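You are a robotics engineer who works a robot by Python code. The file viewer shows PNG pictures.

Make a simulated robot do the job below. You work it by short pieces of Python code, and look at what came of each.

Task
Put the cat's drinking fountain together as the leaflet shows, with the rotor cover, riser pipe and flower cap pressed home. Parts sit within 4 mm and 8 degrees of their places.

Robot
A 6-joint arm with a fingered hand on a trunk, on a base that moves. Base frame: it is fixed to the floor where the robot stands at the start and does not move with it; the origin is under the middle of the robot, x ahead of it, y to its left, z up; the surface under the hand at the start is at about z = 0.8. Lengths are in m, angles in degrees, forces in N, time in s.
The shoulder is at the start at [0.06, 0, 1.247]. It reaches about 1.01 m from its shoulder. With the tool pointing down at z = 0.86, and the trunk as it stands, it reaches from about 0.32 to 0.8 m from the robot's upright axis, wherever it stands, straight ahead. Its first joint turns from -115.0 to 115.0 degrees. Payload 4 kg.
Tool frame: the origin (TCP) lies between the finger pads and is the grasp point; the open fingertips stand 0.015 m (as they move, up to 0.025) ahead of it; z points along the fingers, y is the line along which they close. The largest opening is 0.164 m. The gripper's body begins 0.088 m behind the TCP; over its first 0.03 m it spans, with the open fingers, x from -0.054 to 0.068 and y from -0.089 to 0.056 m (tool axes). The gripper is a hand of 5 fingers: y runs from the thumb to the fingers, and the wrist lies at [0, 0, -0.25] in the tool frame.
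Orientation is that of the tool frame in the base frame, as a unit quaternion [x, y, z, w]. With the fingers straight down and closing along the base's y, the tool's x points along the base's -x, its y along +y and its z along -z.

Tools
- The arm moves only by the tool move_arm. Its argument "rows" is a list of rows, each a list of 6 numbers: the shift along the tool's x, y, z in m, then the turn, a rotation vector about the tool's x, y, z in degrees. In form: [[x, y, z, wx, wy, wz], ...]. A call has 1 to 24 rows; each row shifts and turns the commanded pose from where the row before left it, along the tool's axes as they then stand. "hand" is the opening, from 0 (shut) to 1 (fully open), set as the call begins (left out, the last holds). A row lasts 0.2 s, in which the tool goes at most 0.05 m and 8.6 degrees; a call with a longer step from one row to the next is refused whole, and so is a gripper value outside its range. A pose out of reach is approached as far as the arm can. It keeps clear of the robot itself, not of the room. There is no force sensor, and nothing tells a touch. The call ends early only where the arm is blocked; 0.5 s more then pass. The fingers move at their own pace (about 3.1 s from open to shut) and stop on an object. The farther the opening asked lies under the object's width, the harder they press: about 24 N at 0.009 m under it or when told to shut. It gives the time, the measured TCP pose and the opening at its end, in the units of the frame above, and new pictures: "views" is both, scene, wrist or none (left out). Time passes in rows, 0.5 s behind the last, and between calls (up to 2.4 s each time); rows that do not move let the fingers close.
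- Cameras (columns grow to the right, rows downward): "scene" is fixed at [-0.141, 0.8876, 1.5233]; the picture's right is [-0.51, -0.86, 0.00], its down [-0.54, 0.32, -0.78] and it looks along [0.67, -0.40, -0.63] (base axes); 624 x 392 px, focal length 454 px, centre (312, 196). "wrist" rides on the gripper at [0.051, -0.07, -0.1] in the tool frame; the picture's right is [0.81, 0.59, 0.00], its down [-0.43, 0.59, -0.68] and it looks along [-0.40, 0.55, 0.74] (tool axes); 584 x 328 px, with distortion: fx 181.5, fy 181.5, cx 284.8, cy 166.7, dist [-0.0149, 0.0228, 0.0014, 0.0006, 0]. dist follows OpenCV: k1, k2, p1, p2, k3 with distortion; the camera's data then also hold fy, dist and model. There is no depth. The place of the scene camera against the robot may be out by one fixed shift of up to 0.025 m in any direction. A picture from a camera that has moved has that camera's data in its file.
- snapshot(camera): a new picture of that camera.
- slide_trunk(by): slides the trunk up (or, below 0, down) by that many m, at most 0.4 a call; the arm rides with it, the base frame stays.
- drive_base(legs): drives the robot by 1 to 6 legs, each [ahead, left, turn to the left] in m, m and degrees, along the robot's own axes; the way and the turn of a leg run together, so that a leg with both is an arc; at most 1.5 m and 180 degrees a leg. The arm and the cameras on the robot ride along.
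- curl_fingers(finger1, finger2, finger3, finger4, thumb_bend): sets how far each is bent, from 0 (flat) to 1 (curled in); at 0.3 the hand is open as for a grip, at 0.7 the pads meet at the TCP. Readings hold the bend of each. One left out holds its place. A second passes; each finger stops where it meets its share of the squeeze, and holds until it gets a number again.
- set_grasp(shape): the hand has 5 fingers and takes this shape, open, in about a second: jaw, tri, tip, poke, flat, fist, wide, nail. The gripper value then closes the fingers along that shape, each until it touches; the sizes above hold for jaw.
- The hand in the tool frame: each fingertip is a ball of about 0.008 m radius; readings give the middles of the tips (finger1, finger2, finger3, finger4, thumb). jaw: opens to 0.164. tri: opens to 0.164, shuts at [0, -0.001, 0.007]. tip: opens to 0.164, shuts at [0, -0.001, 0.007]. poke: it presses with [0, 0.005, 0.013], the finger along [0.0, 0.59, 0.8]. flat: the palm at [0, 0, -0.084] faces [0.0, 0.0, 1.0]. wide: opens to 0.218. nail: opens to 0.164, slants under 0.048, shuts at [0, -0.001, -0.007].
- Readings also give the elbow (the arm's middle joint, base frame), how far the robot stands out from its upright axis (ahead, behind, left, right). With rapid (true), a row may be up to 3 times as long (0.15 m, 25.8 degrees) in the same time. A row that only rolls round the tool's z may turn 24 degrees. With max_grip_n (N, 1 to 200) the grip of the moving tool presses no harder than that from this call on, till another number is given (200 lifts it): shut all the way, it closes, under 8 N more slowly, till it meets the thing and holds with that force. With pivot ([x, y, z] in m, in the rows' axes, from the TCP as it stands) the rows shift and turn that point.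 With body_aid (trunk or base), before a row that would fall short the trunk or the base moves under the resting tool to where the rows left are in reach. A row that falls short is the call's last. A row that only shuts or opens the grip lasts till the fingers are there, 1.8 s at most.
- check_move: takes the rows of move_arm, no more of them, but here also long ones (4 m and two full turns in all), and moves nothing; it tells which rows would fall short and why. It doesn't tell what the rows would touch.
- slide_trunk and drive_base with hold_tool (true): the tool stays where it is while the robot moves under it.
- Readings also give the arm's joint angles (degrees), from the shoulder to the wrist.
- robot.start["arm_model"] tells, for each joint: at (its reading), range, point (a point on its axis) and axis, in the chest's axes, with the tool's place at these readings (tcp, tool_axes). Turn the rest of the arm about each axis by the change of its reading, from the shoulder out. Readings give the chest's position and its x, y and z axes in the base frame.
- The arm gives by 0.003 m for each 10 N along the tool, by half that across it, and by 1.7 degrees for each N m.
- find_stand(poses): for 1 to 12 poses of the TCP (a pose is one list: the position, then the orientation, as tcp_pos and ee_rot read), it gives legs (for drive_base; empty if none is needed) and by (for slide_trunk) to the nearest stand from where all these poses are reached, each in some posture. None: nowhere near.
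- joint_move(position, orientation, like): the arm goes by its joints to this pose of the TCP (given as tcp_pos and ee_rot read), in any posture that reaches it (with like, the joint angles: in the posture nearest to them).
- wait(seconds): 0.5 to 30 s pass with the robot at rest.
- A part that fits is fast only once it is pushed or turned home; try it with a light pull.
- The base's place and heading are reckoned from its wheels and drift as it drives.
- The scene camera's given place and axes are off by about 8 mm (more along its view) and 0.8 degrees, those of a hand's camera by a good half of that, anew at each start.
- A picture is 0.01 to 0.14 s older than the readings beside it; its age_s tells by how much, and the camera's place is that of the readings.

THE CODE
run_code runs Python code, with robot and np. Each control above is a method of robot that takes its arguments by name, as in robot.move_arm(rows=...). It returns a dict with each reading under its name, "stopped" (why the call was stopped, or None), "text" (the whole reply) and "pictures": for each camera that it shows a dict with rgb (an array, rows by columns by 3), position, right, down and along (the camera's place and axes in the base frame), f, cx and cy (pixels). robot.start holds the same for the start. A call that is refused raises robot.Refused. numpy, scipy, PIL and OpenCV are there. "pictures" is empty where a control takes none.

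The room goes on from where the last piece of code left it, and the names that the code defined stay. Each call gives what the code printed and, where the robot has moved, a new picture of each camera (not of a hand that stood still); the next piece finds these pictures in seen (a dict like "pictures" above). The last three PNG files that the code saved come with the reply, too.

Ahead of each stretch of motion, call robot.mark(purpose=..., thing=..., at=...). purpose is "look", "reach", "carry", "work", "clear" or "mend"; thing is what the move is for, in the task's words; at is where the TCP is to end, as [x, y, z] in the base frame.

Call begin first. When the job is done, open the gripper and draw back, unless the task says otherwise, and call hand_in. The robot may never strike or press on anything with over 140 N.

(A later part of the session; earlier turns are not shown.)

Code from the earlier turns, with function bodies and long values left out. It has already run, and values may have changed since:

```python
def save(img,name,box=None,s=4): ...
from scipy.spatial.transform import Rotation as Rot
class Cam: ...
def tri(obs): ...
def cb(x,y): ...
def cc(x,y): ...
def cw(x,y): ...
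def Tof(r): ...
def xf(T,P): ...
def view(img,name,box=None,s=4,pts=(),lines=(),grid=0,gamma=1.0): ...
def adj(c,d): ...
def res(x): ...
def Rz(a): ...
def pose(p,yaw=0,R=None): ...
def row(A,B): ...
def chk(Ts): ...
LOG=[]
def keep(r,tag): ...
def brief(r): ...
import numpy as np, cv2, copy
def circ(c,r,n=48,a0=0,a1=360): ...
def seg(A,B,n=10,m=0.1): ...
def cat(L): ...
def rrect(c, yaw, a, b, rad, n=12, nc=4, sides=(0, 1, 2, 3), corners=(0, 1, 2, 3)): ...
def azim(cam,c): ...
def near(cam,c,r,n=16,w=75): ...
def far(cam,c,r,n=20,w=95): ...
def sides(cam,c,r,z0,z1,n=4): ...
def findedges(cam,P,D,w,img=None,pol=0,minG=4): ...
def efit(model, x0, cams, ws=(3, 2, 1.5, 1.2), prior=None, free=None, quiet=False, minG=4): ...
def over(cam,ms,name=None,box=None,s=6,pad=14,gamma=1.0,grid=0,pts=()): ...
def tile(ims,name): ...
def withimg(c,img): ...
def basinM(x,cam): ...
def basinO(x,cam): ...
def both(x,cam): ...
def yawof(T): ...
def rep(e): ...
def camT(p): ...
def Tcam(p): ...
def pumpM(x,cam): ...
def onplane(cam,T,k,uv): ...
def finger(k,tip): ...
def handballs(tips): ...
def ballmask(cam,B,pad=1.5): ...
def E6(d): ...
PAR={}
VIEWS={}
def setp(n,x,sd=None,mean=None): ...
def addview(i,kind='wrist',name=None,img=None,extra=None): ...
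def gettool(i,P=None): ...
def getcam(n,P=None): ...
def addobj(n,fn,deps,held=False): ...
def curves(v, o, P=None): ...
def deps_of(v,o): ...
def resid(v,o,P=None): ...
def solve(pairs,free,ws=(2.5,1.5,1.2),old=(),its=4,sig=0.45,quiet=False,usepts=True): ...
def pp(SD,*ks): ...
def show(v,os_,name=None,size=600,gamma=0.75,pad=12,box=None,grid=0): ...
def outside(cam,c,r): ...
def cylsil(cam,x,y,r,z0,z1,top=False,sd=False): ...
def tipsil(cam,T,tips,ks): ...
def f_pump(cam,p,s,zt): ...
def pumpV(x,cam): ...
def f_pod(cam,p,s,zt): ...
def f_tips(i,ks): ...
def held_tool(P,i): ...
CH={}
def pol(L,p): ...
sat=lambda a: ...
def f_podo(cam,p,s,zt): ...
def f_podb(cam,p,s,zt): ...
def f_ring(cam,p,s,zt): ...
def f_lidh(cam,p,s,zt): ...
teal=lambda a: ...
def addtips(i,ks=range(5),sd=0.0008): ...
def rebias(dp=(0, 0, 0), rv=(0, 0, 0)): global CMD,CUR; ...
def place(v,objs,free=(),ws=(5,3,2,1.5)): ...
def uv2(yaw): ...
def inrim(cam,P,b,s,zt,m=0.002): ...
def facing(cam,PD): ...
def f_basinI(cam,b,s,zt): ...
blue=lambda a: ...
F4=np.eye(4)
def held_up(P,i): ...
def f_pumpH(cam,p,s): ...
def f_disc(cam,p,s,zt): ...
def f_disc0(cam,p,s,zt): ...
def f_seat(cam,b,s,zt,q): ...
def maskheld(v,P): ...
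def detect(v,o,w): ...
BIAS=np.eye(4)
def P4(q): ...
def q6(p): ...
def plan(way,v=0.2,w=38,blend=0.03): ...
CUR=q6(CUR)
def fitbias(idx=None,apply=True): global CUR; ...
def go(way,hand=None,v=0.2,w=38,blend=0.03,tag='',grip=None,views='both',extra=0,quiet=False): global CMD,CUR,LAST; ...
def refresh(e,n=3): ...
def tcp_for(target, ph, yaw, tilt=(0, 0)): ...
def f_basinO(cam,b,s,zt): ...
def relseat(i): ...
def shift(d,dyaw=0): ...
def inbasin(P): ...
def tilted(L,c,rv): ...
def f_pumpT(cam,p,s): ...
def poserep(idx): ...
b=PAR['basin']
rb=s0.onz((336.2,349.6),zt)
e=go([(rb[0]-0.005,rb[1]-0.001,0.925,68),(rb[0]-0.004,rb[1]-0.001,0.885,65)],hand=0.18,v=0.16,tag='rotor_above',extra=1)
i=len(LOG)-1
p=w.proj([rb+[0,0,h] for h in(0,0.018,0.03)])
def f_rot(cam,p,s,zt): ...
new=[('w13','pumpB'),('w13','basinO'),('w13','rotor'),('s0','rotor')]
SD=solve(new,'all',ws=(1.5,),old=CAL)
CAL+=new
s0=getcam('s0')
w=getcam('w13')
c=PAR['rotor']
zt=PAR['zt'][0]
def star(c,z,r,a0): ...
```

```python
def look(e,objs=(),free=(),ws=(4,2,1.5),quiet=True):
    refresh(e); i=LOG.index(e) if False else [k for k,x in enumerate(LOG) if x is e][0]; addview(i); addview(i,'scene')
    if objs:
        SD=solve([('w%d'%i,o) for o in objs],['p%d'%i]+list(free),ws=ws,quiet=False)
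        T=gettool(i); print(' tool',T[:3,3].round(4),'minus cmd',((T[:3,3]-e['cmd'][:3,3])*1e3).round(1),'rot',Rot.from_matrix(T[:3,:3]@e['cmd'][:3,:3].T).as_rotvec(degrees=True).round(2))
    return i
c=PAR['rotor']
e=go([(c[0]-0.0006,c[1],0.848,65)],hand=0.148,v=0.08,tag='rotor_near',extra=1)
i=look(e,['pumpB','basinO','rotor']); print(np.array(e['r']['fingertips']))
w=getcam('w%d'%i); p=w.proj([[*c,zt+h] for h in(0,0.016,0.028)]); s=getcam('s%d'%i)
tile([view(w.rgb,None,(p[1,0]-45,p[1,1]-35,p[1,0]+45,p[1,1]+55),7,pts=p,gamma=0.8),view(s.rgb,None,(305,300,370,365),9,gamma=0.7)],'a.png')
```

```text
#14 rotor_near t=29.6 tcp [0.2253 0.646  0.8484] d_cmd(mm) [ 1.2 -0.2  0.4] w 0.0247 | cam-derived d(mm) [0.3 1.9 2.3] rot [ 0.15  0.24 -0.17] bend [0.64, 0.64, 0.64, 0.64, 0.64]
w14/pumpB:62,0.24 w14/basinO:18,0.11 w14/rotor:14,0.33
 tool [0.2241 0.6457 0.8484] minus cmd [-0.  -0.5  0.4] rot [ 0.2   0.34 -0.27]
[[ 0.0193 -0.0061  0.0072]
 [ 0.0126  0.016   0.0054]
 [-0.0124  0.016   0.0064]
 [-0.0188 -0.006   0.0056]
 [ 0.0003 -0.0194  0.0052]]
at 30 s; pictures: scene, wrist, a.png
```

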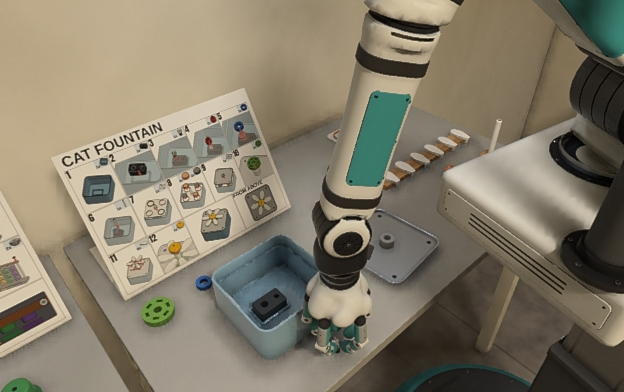

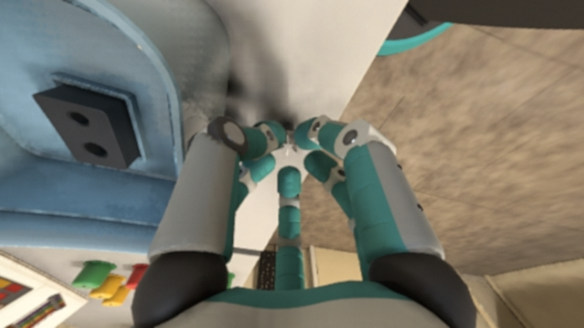

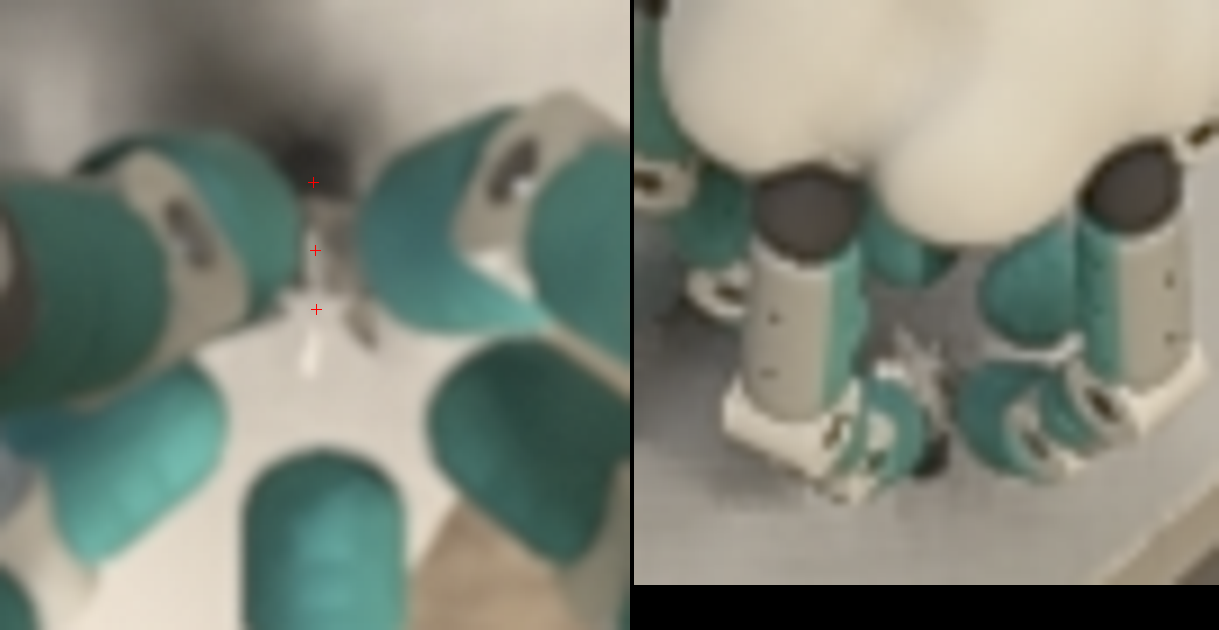

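```python
e=go([shift([0.0003,0.0005,-0.0172])],v=0.05,tag='rotor_down',extra=1); i=look(e,['pumpB','basinO'])
im1=view(getcam('w%d'%i).rgb,None,(245,110,335,200),6,gamma=0.8,pts=getcam('w%d'%i).proj([[*c,zt+0.028]]))
e=go([],hand=0,grip=6,tag='rotor_grip',extra=2); i=look(e,['pumpB','basinO']); print(np.array(e['r']['fingertips']))
w=getcam('w%d'%i); s=getcam('s%d'%i)
tile([im1,view(w.rgb,None,(245,110,335,200),6,pts=w.proj([[*c,zt+0.028]]),gamma=0.8),view(s.rgb,None,(310,315,360,365),9,gamma=0.7)],'a.png')
```

```text
#15 rotor_down t=30.3 tcp [0.2244 0.6464 0.8314] d_cmd(mm) [-0.  -0.3  0.6] w 0.0247 | cam-derived d(mm) [-0.1  0.9  2.5] rot [ 0.11  0.26 -0.15] bend [0.64, 0.64, 0.64, 0.64, 0.64]
w15/pumpB:57,0.33 w15/basinO:11,0.30
 tool [0.2242 0.6462 0.8325] minus cmd [-0.3 -0.5  1.7] rot [ 0.25  0.27 -0.14]
#16 rotor_grip t=31.7 tcp [0.2238 0.6468 0.8321] d_cmd(mm) [-0.6  0.1  1.3] w 0.0153 | cam-derived d(mm) [ 0.1 -0.6  1.7] rot [ 0.12  0.22 -0.12] bend [0.68, 0.68, 0.67, 0.67, 0.66]
w16/pumpB:59,0.31 w16/basinO:10,0.36
 tool [0.2242 0.6454 0.8322] minus cmd [-0.3 -1.3  1.4] rot [ 0.21  0.28 -0.2 ]
[[ 0.0122 -0.004   0.0065]
 [ 0.0087  0.0105  0.0059]
 [-0.0093  0.0121  0.007 ]
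 [-0.0147 -0.0052  0.0062]
 [ 0.0006 -0.0139  0.0056]]
at 32 s; pictures: scene, wrist, a.png
```

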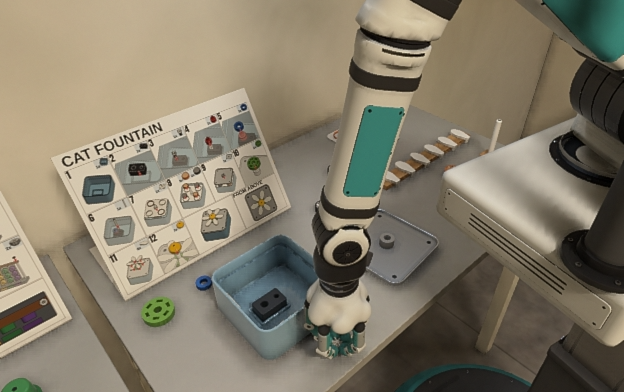

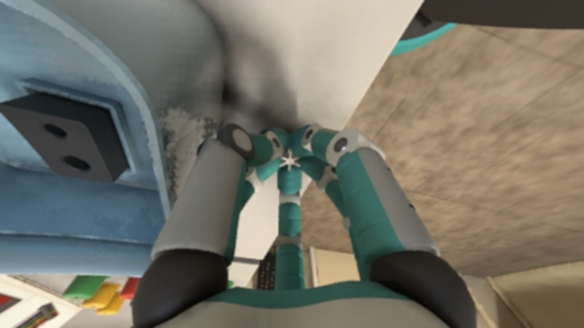

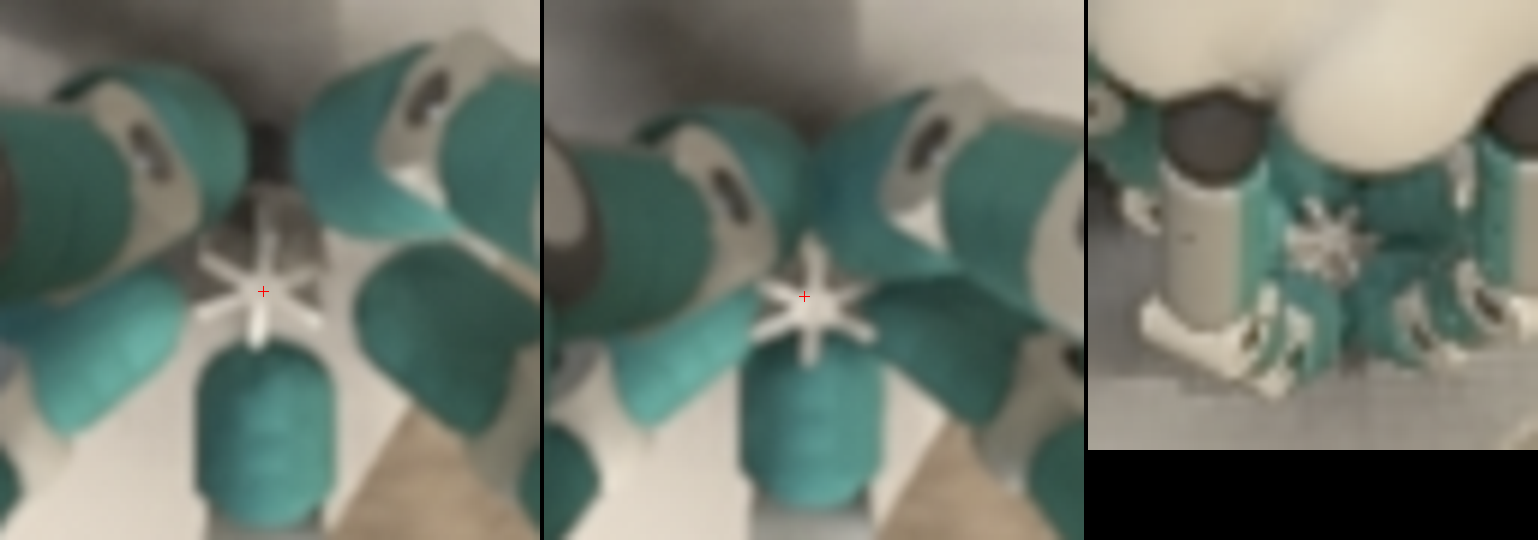

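```python
def holes():
    p=PAR['pumpB']; s=PAR['pumpS']; uu,_=uv2(p[2]); c=np.r_[p[:2],p[3]]; return c+uu*s[3],c-uu*s[5]
HB,HS=holes(); print(HB,HS)
robot.mark(purpose='carry',thing='rotor',at=[HB[0],HB[1],0.848])
e=go([(CUR[0],CUR[1],0.935,66),(HB[0],HB[1],0.935,70),(HB[0],HB[1],0.882,71)],v=0.15,blend=0.02,tag='rotor_over',extra=1)
i=look(e,['basinO','sponge','hub']); print(np.array(e['r']['fingertips']))
w=getcam('w%d'%i); s=getcam('s%d'%i); T=gettool(i)@F4
ax=xf(T,[[0,0,-0.0035],[0,0,-0.0315]]); bot=circ(ax[1],0.0062,24)[0]
p=s.proj(ax[0])
tile([view(w.rgb,None,(255,95,325,185),8,gamma=0.8,pts=w.proj(ax),lines=[w.proj(bot)]),view(s.rgb,None,(p[0]-28,p[1]-22,p[0]+28,p[1]+38),12,gamma=0.7,pts=s.proj(ax),lines=[s.proj(bot)])],'a.png')
```

```text
[0.3558 0.72   0.8323] [0.3611 0.6925 0.8323]
#17 rotor_over t=34.6 tcp [0.3562 0.7213 0.8805] d_cmd(mm) [ 0.4  1.3 -1.5] w 0.0162 | cam-derived d(mm) [1.  1.5 0.5] rot [ 0.05  0.01 -0.07] bend [0.68, 0.68, 0.67, 0.67, 0.66]
w17/basinO:40,0.15 w17/sponge:29,0.16 w17/hub:26,0.18
 tool [0.3559 0.721  0.8816] minus cmd [ 0.1  0.9 -0.4] rot [ 0.18 -0.02 -0.12]
[[ 0.0122 -0.004   0.0065]
 [ 0.0079  0.011   0.0052]
 [-0.0093  0.0121  0.007 ]
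 [-0.0144 -0.005   0.0073]
 [ 0.0006 -0.0139  0.0056]]
at 35 s; pictures: scene, wrist, a.png
```

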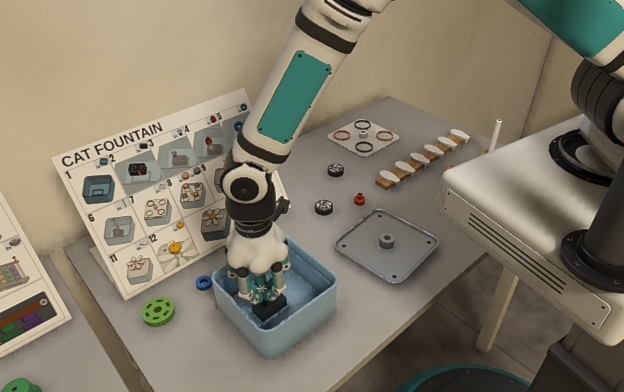

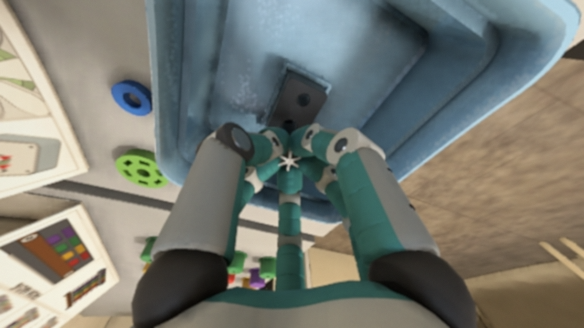

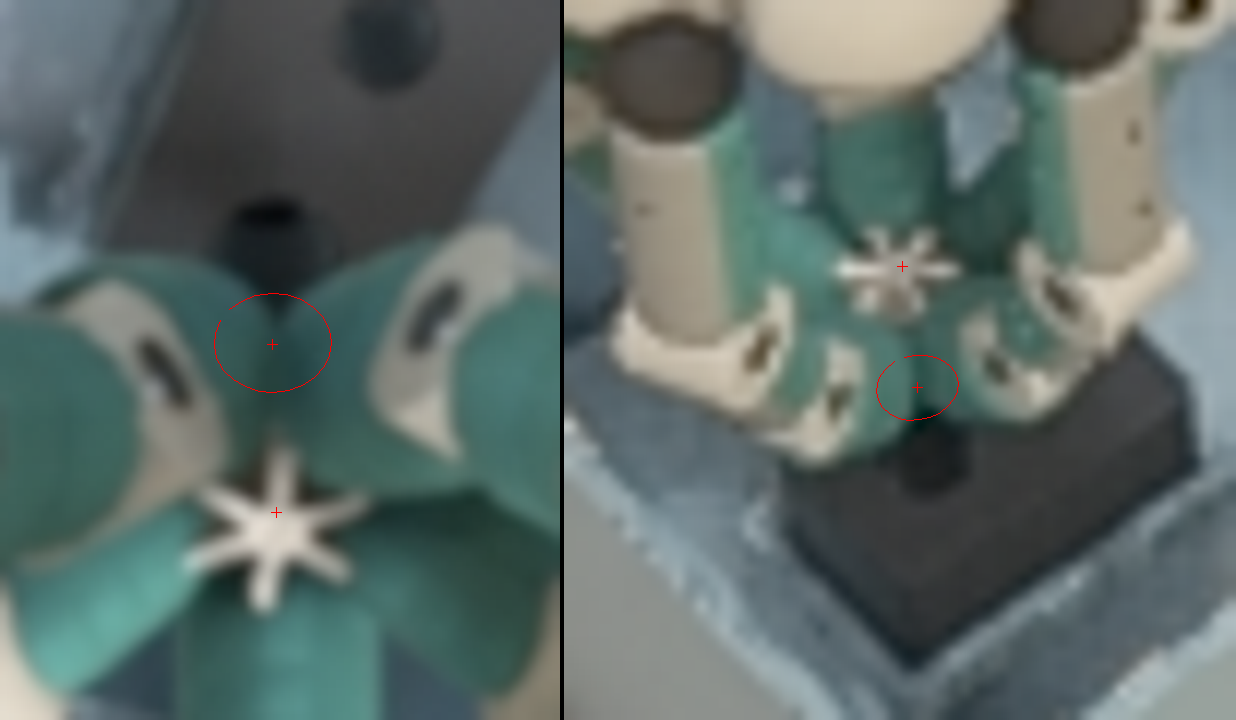

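```python
def starL(p,th,r0=0.004,r1=0.0085):
    L=[]
    for a in np.radians(p[3]+60*np.arange(6)):
        d=np.array([np.cos(a),np.sin(a),0]); n=np.array([-d[1],d[0],0]); c=np.array(p[:3])
        L.append(cat([seg(c+d*r0-n*th,c+d*r1-n*th,5,0),seg(c+d*r1+n*th,c+d*r0+n*th,5,0)])+(1,))
    return tilted(L,p[:3],p[4:6])
def f_star(cam,p,s): return starL(p,s[0] if cam.kind=='wrist' else s[1])
i=17; T=gettool(i)@F4; w=getcam('w17'); s=getcam('s17'); p=s.proj(xf(T,[0,0,-0.0035])); bx=np.round([p[0]-28,p[1]-22])
P,er=tri([(w,(288.6,160.8)),(s,bx+[27.75-0.5,22.6-0.5])]); Ph=xf(np.linalg.inv(T),P); print(Ph,er)
setp('rotH',[*Ph,-12,0,0],[0.003,0.003,0.002,30,6,6]); setp('starS',[0.001,0.0016],0.0005); addobj('rotH',f_star,['rotH','starS'],held_up); CH['rotH']=lambda a:a[...,0]
for n in('w17','s17','w16','w15'): VIEWS[n]['mask0']=VIEWS[n]['cam'].mask; VIEWS[n]['cam'].mask=None
SD=solve([('w17','rotH'),('s17','rotH')],['rotH','starS'],ws=(2,1.5,1.2),sig=0.25); pp(SD); x17=PAR['rotH'].copy()
ims=[show('w17','rotH',size=400,pad=6),show('s17','rotH',size=400,pad=4)]
for n in ('w17','w16','w15'):
    setp('rotH',[x17[0] if n!='w15' else 0,x17[1] if n!='w15' else 0,x17[2],-12,0,0],[0.003,0.003,1e-8,30,10,10])
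    SD=solve([(n,'rotH')],['rotH','starS'],ws=(2.5,2,1.5,1.2),sig=0.25); pp(SD,'rotH')
    if n!='w17': ims.append(show(n,'rotH',size=350,pad=6))
PAR['rotH']=x17; tile(ims,'a.png')
```

```text
[ 0.0011  0.0012 -0.0029] [array([ 0.2, -0.1]), array([-0.1, -0. ])]
w17/rotH:60,0.11 s17/rotH:59,0.08
  rotH [  0.0011   0.0011  -0.0026 -11.9506   2.6963  -2.2988] sd(e-3) [   0.1    0.1    0.1  389.2 1010.5  854.5]
  starS [0.0012 0.0015] sd(e-3) [0.  0.1]
w17/rotH:60,0.12
  rotH [  0.0011   0.0011  -0.0026 -11.8017   3.2634  -2.5039] sd(e-3) [   0.1    0.1    0.   562.3 1187.2 1307.3]
w16/rotH:59,0.11
  rotH [ 0.0006  0.0013 -0.0026 -7.8277  1.2152 -4.4645] sd(e-3) [   0.1    0.1    0.   596.8 1218.8 1312.2]
w15/rotH:56,0.13
  rotH [-0.0002 -0.0015 -0.0026 -9.8417  3.9815 -1.5836] sd(e-3) [   0.1    0.1    0.   546.9 1234.1 1372.6]
at 35 s; pictures: a.png
```

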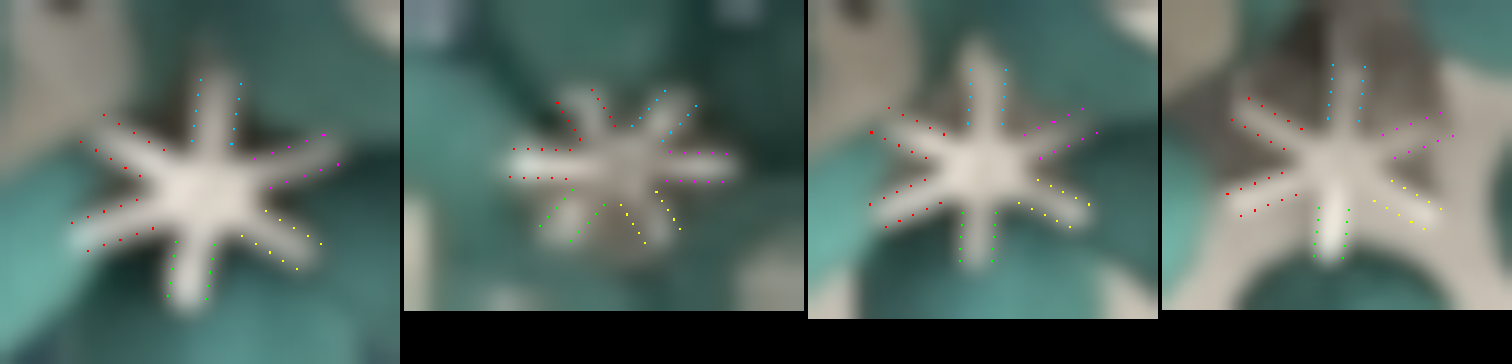

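```python
def heldpt(i,ph): return xf(gettool(i)@F4,ph)
phr=np.array([0.0013,0.0009,-0.0306])
off=gettool(17)[:3,3]-LOG[17]['cmd'][:3,3]
q=tcp_for(HB+[0,0,0.003]-off*[1,1,0],phr,83)
e=go([q],v=0.05,w=20,tag='rotor_pre',extra=1); i=look(e,['basinO','pumpB','sponge'])
print('magnet minus well (mm)',((heldpt(i,phr)-HB)*1e3).round(1))
def starfit(i,x0):
    for n in('w%d'%i,'s%d'%i): m=VIEWS[n]['cam'].mask; VIEWS[n]['mask0']=m; VIEWS[n]['cam'].mask=None
    setp('rotH',x0,[0.003,0.003,0.002,30,6,6]); SD=solve([('w%d'%i,'rotH'),('s%d'%i,'rotH')],['rotH'],ws=(2,1.5,1.2),sig=0.25); pp(SD)
    for n in('w%d'%i,'s%d'%i): VIEWS[n]['cam'].mask=VIEWS[n]['mask0']
starfit(i,x17)
tile([show('w%d'%i,['pumpB','rotH'],size=600,gamma=0.6),show('s%d'%i,['pumpB','rotH'],size=600,pad=20,gamma=0.6)],'a.png')
```

```text
#18 rotor_pre t=35.8 tcp [0.3564 0.7183 0.8656] d_cmd(mm) [ 0.   0.6 -0.3] w 0.0146 | cam-derived d(mm) [-0.3  0.8  1.2] rot [0.15 0.07 0.02] bend [0.68, 0.68, 0.67, 0.67, 0.66]
w18/basinO:34,0.26 w18/pumpB:13,0.14 w18/sponge:34,0.12
 tool [0.3561 0.7188 0.8664] minus cmd [-0.3  1.1  0.5] rot [ 0.12  0.04 -0.  ]
magnet minus well (mm) [-0.4  0.2  3.5]
w18/rotH:60,0.24 s18/rotH:58,0.32
  rotH [  0.0008   0.0013  -0.0028 -15.9024   1.9936  -8.506 ] sd(e-3) [   0.1    0.1    0.1  441.  1207.6  995.6]
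at 36 s; pictures: scene, wrist, a.png
```

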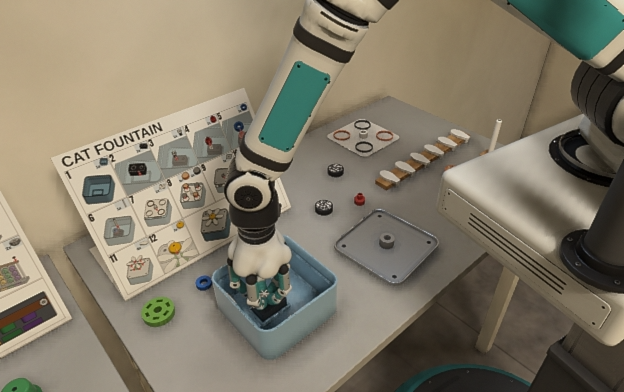

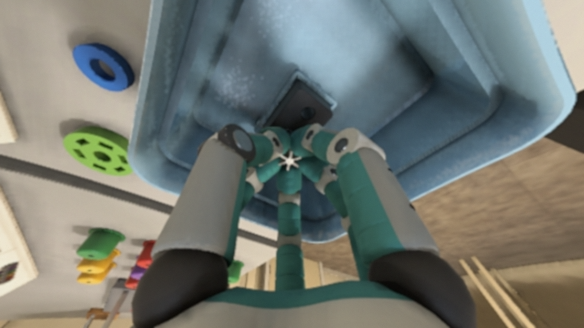

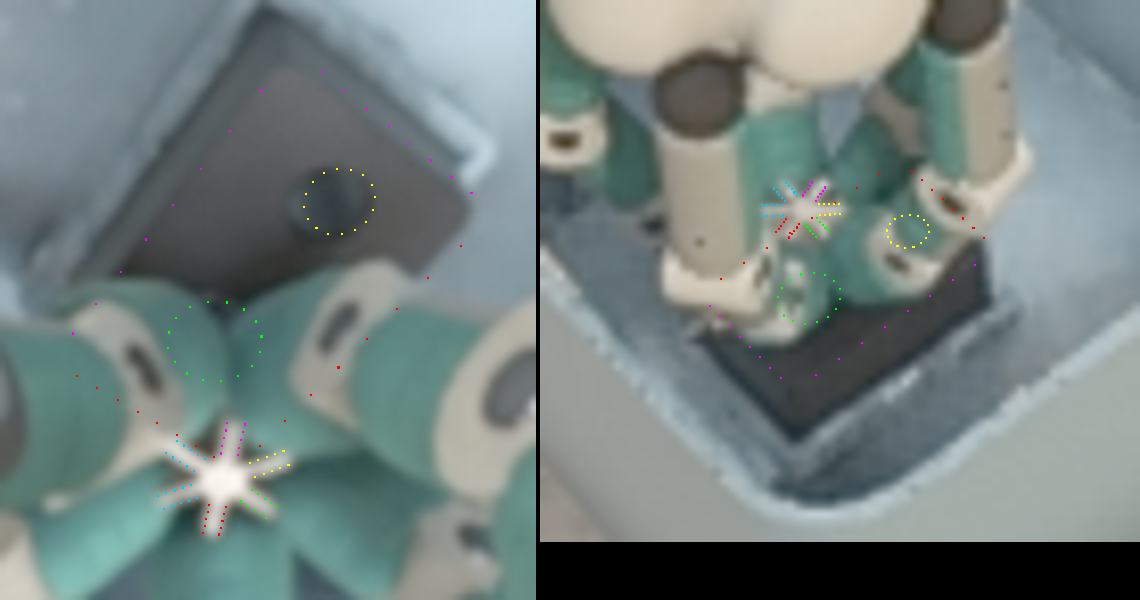

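```python
logc=lambda a:60*np.log(a.mean(-1)+8)
def f_holes(cam,p,s): return f_pumpT(cam,p,s)[1:3]
x=PAR['pumpB'].copy()
for n in('w12','w13','w14','w17','w18'):
    setp('pumpX',x,[0.003,0.003,1e-8,1e-8,1e-8,1e-8]); addobj('pumpX',f_holes,['pumpX','pumpS']); CH['pumpX']=lambda a:150*np.log(a[...,0]+10)
    SD=solve([(n,'pumpX')],['pumpX'],ws=(3,2,1.5)); print(n,((PAR['pumpX']-x)[:2]*1e3).round(2))
def stretch(a,lo,hi): return np.clip((np.asarray(a,float)-lo)/(hi-lo),0,1)*255
w=getcam('w18')
im=over(withimg(w,stretch(w.rgb,15,110)),[m for m in f_pumpT(w,x,PAR['pumpS'])],box=(255,65,340,135),s=9)
w7_=getcam('w17'); im2=over(withimg(w7_,stretch(w7_.rgb,15,110)),[m for m in f_pumpT(w7_,x,PAR['pumpS'])],box=(260,60,335,135),s=8)
tile([im,im2],'a.png')
setp('rotH',PAR['rotH'],[0.003,0.003,1e-8,30,20,20]); VIEWS['w18']['cam'].mask=None
SD=solve([('w18','rotH')],['rotH'],ws=(1.5,1.2),sig=0.25); pp(SD); im=show('w18','rotH',size=400,pad=6); VIEWS['w18']['cam'].mask=VIEWS['w18']['mask0']
setp('rotH',PAR['rotH'],[0.003,0.003,1e-8,30,20,20]); VIEWS['s18']['cam'].mask=None
SD=solve([('s18','rotH')],['rotH'],ws=(1.5,1.2),sig=0.25); pp(SD); VIEWS['s18']['cam'].mask=VIEWS['s18']['mask0']
tile([im,show('s18','rotH',size=400,pad=5)],'b.png')
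```

```text
w12/pumpX:32,0.23
w12 [-0.42 -0.16]
w13/pumpX:32,0.56
w13 [ 0.51 -0.08]
w14/pumpX:30,0.73
w14 [-0.03  0.38]
w17/pumpX:30,0.48
w17 [-0.49  0.04]
w18/pumpX:15,0.21
w18 [-0.02  0.02]
w18/rotH:60,0.17
  rotH [  0.0009   0.0012  -0.0028 -14.6461   3.3835  -4.6692] sd(e-3) [   0.1    0.1    0.   565.1 1275.6 1486.2]
s18/rotH:60,0.05
  rotH [ -0.0001   0.0018  -0.0028 -13.8792  -0.4083 -12.0368] sd(e-3) [   0.1    0.1    0.  1183.6 2057.6 2358.1]
at 36 s; pictures: a.png, b.png
```

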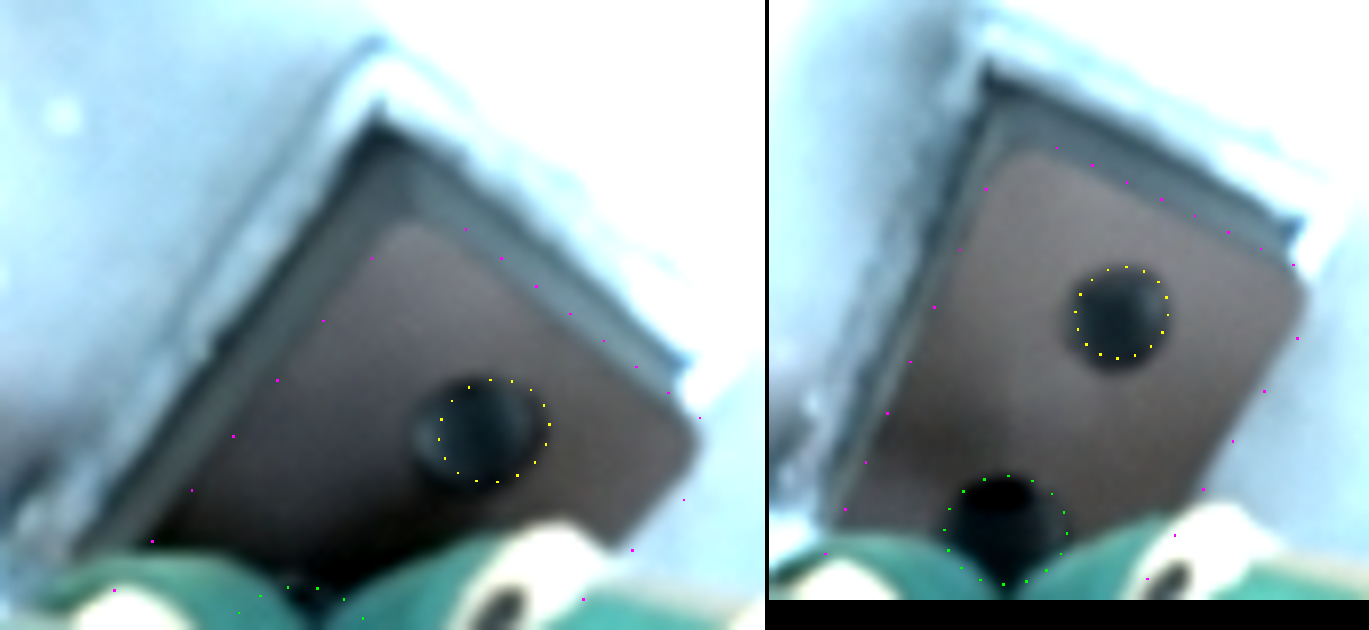

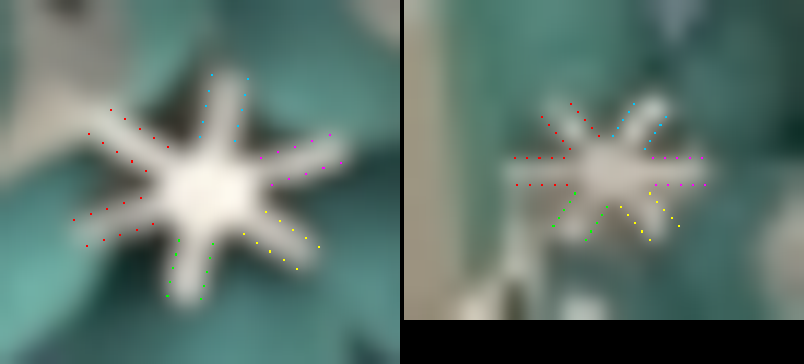

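```python
def f_pumpC(cam,p,s):
    uu,_=uv2(p[2]); c=np.array([p[0],p[1],p[3]])
    return [rrect(c,p[2],s[0],s[1],0.004,nc=0,n=10)+(1,),circ(c+uu*s[2],s[3],20)+(-1,),circ(c-uu*s[4],s[5],20)+(-1,)]
setp('pumpC',PAR['pumpB'][:4],[0.003,0.003,3,0.003]); setp('pumpCS',[0.028,0.017,0.011,0.0082,0.017,0.006],0.001); addobj('pumpC',f_pumpC,['pumpC','pumpCS'])
CH['pumpC']=lambda a:300*np.log((a[...,0]+10)/(a[...,2]+10))
VS=['w11','w12','w13','w14','w15','w17','w18']
new=[(n,'pumpC') for n in VS]+[('w14','basinO'),('w15','basinO'),('w17','basinO'),('w17','sponge'),('w17','hub'),('w18','basinO'),('w18','sponge'),('w18','hub')]
CAL=[p for p in CAL if p[1]!='pumpB']
def f_pumpSc(cam,p,s): 
    m=rrect([p[0],p[1],p[3]],p[2],s[0]+0.0004,s[1]+0.0004,0.004,nc=0,n=10); return [m+(-1,facing(cam,m)<0),m+(1,facing(cam,m)>0)]
addobj('pumpSc',f_pumpSc,['pumpC','pumpCS'])
new+=[('s12','pumpSc'),('s13','pumpSc'),('s15','pumpSc')]
SD=solve(new,'all',ws=(2.5,1.5,1.5),old=CAL); CAL+=new
pp(SD,'HE','SC','zt','basin','basinS','pumpC','pumpCS','p17','p18'); poserep([12,13,14,15,17,18])
def holes():
    p=PAR['pumpC']; s=PAR['pumpCS']; uu,_=uv2(p[2]); c=np.r_[p[:2],p[3]]; return c+uu*s[2],c-uu*s[4]
HB,HS=holes(); print(inbasin([HB,HS]))
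print('magnet minus well (mm)',((heldpt(18,phr)-HB)*1e3).round(1))
tile([show(n,'pumpC',size=430,gamma=0.5,pad=6) for n in ['w13','w14','w17','w18']],'a.png')
```

```text
w11/pumpC:57,0.58 w12/pumpC:73,0.35 w13/pumpC:67,0.53 w14/pumpC:54,0.17 w15/pumpC:59,0.28 w17/pumpC:56,0.24 w18/pumpC:39,0.36 w14/basinO:19,0.08 w15/basinO:14,0.22 w17/basinO:52,0.20 w17/sponge:29,0.16 w17/hub:26,0.13 w18/basinO:42,0.45 w18/sponge:34,0.13 w18/hub:28,0.08 s12/pumpSc:29,0.11 s13/pumpSc:40,0.07 s15/pumpSc:40,0.08
  HE [-0.0036  0.0004  0.0014  0.0059  0.001  -0.0074] sd(e-3) [0.3 0.3 0.4 0.9 1.1 1. ]
  SC [-0.0089  0.0173 -0.0153  0.0075 -0.0138  0.0024] sd(e-3) [1.  0.9 1.3 1.  1.1 1.1]
  zt [0.8009] sd(e-3) [0.5]
  basin [  0.3624   0.6914 101.1235] sd(e-3) [ 0.3  0.3 86.1]
  basinS [0.0869 0.0222 0.0831 0.0036] sd(e-3) [0.1 0.3 0.3 0.2]
  pumpC [  0.3583   0.7092 101.2689   0.8324] sd(e-3) [  0.3   0.3 175.5   0.4]
  pumpCS [0.0281 0.0175 0.0109 0.0061 0.0168 0.0044] sd(e-3) [0.1 0.1 0.1 0.1 0.1 0.1]
  p17 [ 0.0002  0.0001  0.0001 -0.0002 -0.002   0.    ] sd(e-3) [0.2 0.2 0.2 1.4 1.  0.9]
  p18 [ 0.0003  0.0002 -0.0003  0.0014 -0.0022 -0.0008] sd(e-3) [0.2 0.2 0.2 1.2 1.  0.9]
12 [-1.4 -0.9 -1.3] [ 0.02 -0.14 -0.08] | [ 0.1 -0.1 -0.6] [ 0.19 -0.22  0.04] | [-1.3  0.   0.9] [ 0.1  -0.01 -0.02]
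13 [ 0.5 -0.8 -1.3] [-0.07  0.05 -0.05] | [0.7 0.8 0.1] [-0.08  0.04 -0.12] | [0.2 0.3 1.1] [ 0.06  0.26 -0.28]
14 [ 0.1 -2.  -1.8] [-0.06  0.03 -0.09] | [-0.8  0.1  0. ] [-0.05  0.05 -0.1 ] | [ 0.4 -0.1  0.4] [ 0.08  0.27 -0.26]
15 [ 0.1 -1.  -0.9] [ 0.06 -0.06 -0.  ] | [0.  0.2 1.1] [ 0.04 -0.02  0.01] | [-0.  -0.1  1.7] [ 0.17  0.2  -0.15]
17 [-0.7 -0.7 -0.9] [ 0.11 -0.03 -0.  ] | [-0.1 -0.5  1.1] [ 0.22 -0.11  0.05] | [ 0.3  0.8 -0.4] [ 0.16 -0.01 -0.08]
18 [-0.1 -0.6 -0.6] [ 0.11 -0.1   0.05] | [-0.4 -0.4  0.9] [ 0.01 -0.09  0.04] | [-0.3  0.2  0.6] [ 0.26 -0.02  0.06]
[[29.1737  0.6485 31.4485]
 [ 1.4661  0.5782 31.4485]]
magnet minus well (mm) [-0.8 -0.5  3.6]
at 36 s; pictures: a.png
```

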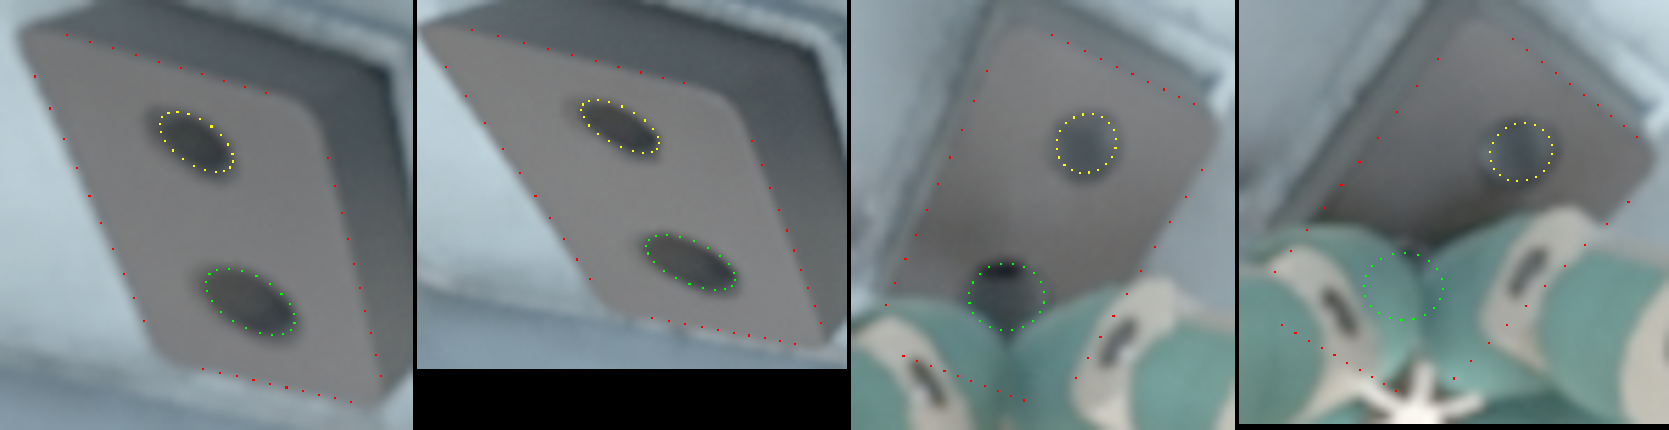

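```python
x18=np.array([0.0009,0.0012,-0.0028,-14.6,3.4,-4.7])
def starw(i,x0,z=None):
    n='w%d'%i; m=VIEWS[n]['cam'].mask; VIEWS[n]['cam'].mask=None
    setp('rotH',x0,[0.004,0.004,1e-8,30,20,20]); SD=solve([(n,'rotH')],['rotH'],ws=(3,2,1.5,1.2),sig=0.25); pp(SD); VIEWS[n]['cam'].mask=m
e=go([shift([0.0007,-0.0004,-0.002]),shift([0.0007,-0.0004,-0.0098])],v=0.02,blend=0.001,tag='rotor_in1',extra=1); i=look(e,['basinO','sponge','hub']); starw(i,x18); print(np.array(e['r']['fingertips']))
tile([view(getcam('w%d'%k).rgb,None,(255,115,325,185),7,gamma=0.7) for k in(18,i)]+[view(getcam('s%d'%i).rgb,None,(243,280,293,330),10,gamma=0.6)],'a.png')
```

```text
#19 rotor_in1 t=37.1 tcp [0.3569 0.7183 0.8557] d_cmd(mm) [-0.2  1.  -0.4] w 0.0151 | cam-derived d(mm) [0.7 0.7 0.7] rot [ 0.3  -0.06 -0.03] bend [0.68, 0.68, 0.67, 0.67, 0.66]
w19/basinO:41,0.48 w19/sponge:32,0.14 w19/hub:26,0.10
 tool [0.3573 0.7178 0.8561] minus cmd [ 0.2  0.5 -0.1] rot [ 0.28  0.09 -0.09]
w19/rotH:60,0.16
  rotH [  0.0009   0.0011  -0.0028 -15.0406   2.1964  -5.3523] sd(e-3) [   0.1    0.1    0.   573.  1267.1 1489.7]
[[ 0.0133 -0.004   0.0062]
 [ 0.0088  0.0107  0.0053]
 [-0.0084  0.0128  0.0058]
 [-0.0142 -0.0038  0.0065]
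 [-0.0006 -0.0146  0.0062]]
at 37 s; pictures: scene, wrist, a.png
```

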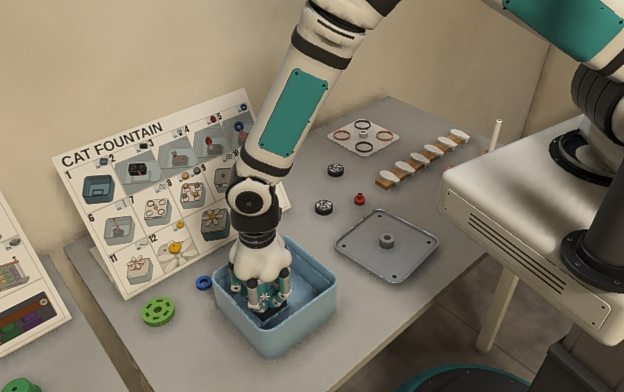

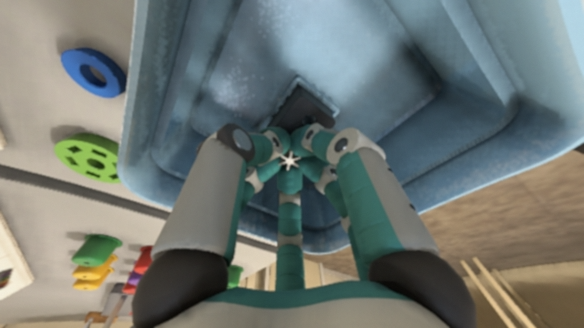

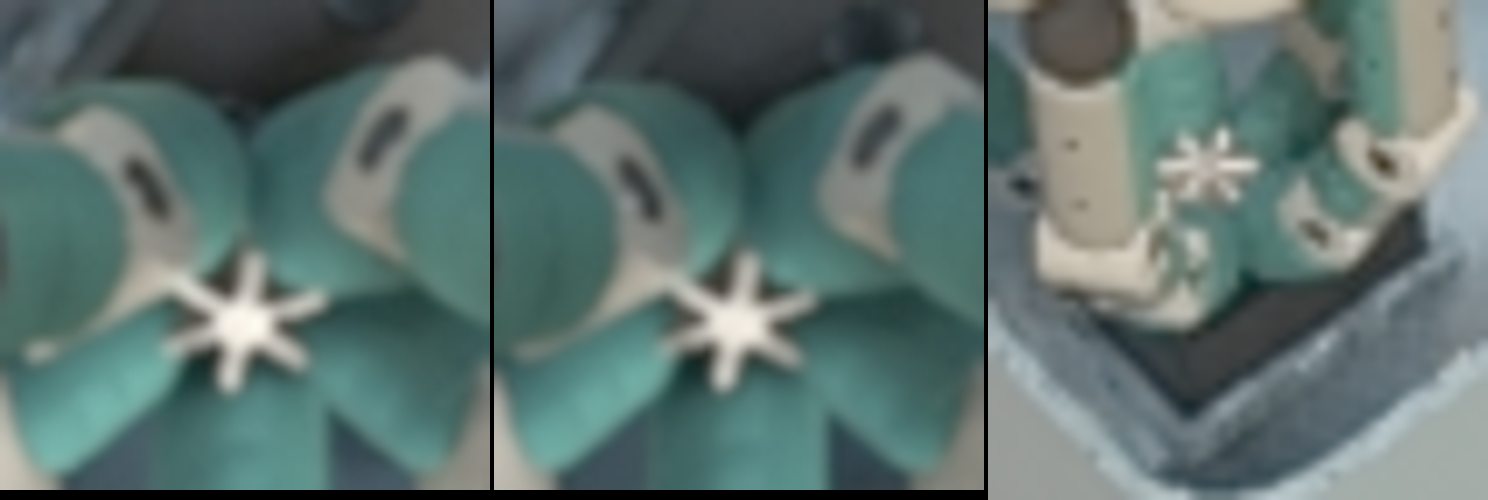

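```python
e=go([shift([0,0,-0.0062])],v=0.02,tag='rotor_in2',views='none')
robot.mark(purpose='clear',thing='rotor',at=[CUR[0],CUR[1],0.91])
e=go([],hand=0.14,tag='rotor_open',extra=1); i=look(e); print(np.array(e['r']['fingertips']))
im1=view(getcam('w%d'%i).rgb,None,(255,115,325,185),6,gamma=0.7)
e=go([shift([0,0,0.03]),(CUR[0]+0.005,CUR[1]-0.012,0.915,72)],v=0.08,blend=0.01,tag='rotor_left',extra=1); i=look(e,['basinO','sponge','hub'])
w=getcam('w%d'%i); s=getcam('s%d'%i); p=w.proj(HB)
tile([im1,view(w.rgb,None,(p[0]-30,p[1]-35,p[0]+30,p[1]+25),8,gamma=0.7),view(s.rgb,None,(243,280,293,330),10,gamma=0.6,pts=s.proj([HB+[0,0,h] for h in(0,0.01)]))],'a.png')
```

```text
#20 rotor_in2 t=37.9 tcp [0.3575 0.7178 0.8504] d_cmd(mm) [0.4 0.5 0.5] w 0.0163 bend [0.68, 0.68, 0.67, 0.67, 0.66]
#21 rotor_open t=39.3 tcp [0.3576 0.7177 0.8504] d_cmd(mm) [0.5 0.4 0.5] w 0.0226 | cam-derived d(mm) [1.9 1.1 1.5] rot [ 0.37  0.07 -0.09] bend [0.65, 0.65, 0.65, 0.65, 0.65]
[[ 0.0171 -0.006   0.0063]
 [ 0.0106  0.0152  0.0056]
 [-0.0115  0.0153  0.0056]
 [-0.0178 -0.0063  0.0068]
 [ 0.0003 -0.0193  0.0065]]
#22 rotor_left t=40.9 tcp [0.363  0.7051 0.915 ] d_cmd(mm) [ 0.9 -0.2  0. ] w 0.0224 | cam-derived d(mm) [0.5 0.1 2. ] rot [ 0.04  0.14 -0.15] bend [0.65, 0.65, 0.65, 0.64, 0.65]
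w22/basinO:44,0.28 w22/sponge:34,0.29 w22/hub:34,0.12
 tool [0.3614 0.7046 0.9154] minus cmd [-0.7 -0.6  0.4] rot [ 0.14  0.15 -0.24]
at 41 s; pictures: scene, wrist, a.png
```

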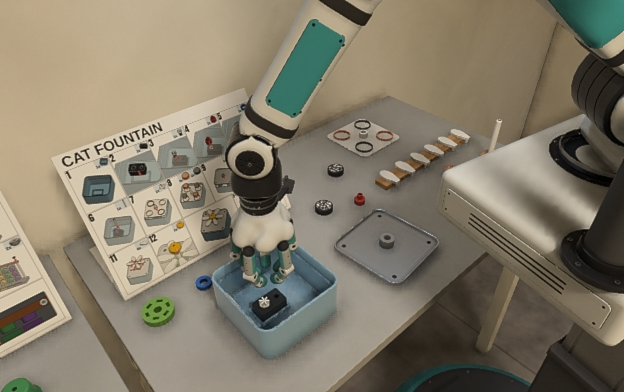

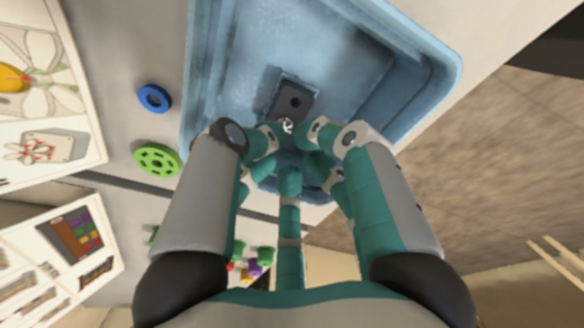

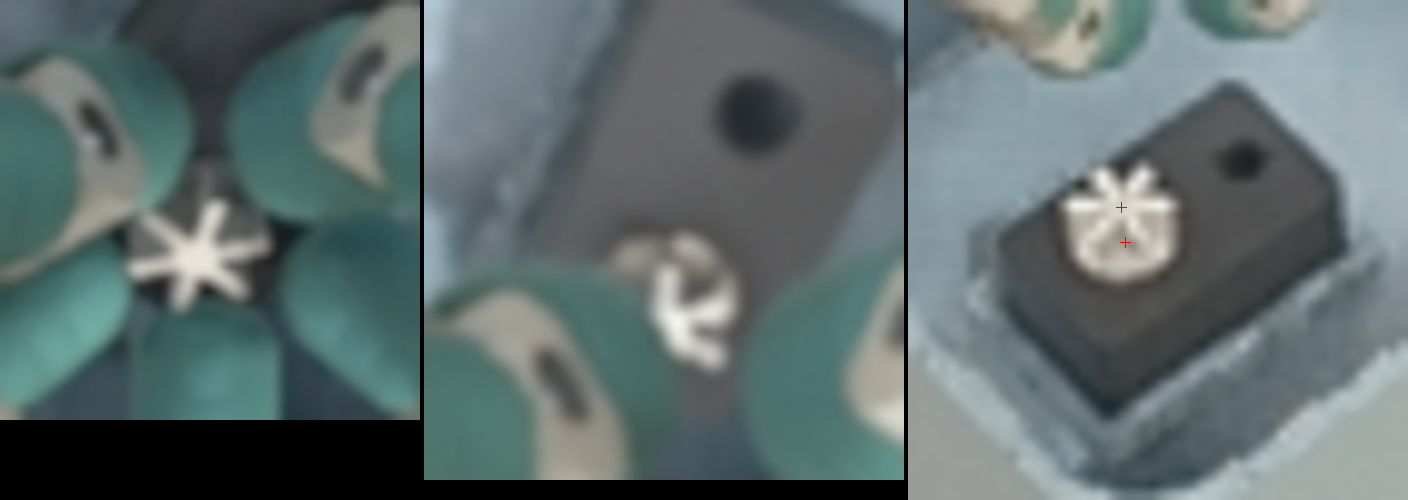

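```python
CAL+=[('w22',o) for o in['basinO','sponge','hub']]
fitbias(); zt=PAR['zt'][0]
P,er=tri([(getcam('s0'),cb(360,568)-0.5),(getcam('w0'),cw(905,680)-0.5)]); print(P,er)
robot.mark(purpose='reach',thing='rotor cover',at=[P[0],P[1],0.828])
e=go([(0.42,0.58,0.93,55),(P[0],P[1],0.915,22),(P[0],P[1],0.885,15)],hand=0.24,v=0.2,blend=0.03,tag='cover_above',extra=1)
i=look(e,['bl1','bl2','lidh','tB1','tO1','tO2','tB2'])
w=getcam('w%d'%i); p=w.proj(P); s0=getcam('s0'); p0=s0.proj(P)
tile([view(w.rgb,None,(p[0]-25,p[1]-32,p[0]+25,p[1]+18),11,gamma=0.8,grid=10),view(s0.rgb,None,(p0[0]-12,p0[1]-8,p0[0]+12,p0[1]+16),22,gamma=0.7,grid=5)],'a.png')
```

```text
[0.5411 0.375  0.8223] [array([0.1, 0.1]), array([-0.1,  0.1])]
#23 cover_above t=43.8 tcp [0.5424 0.3754 0.8852] d_cmd(mm) [1.3 0.4 0.2] w 0.0389 | cam-derived d(mm) [0.8 2.7 1.3] rot [-0.06 -0.03  0.03] bend [0.6, 0.61, 0.61, 0.6, 0.61]
w23/bl1:18,0.17 w23/bl2:20,0.23 w23/lidh:20,0.50 w23/tB1:9,0.27 w23/tO1:0,0.00 w23/tO2:0,0.00 w23/tB2:0,0.00
 tool [0.5415 0.3758 0.8847] minus cmd [ 0.3  0.8 -0.3] rot [ 0.1  -0.19 -0.05]
at 44 s; pictures: scene, wrist, a.png
```

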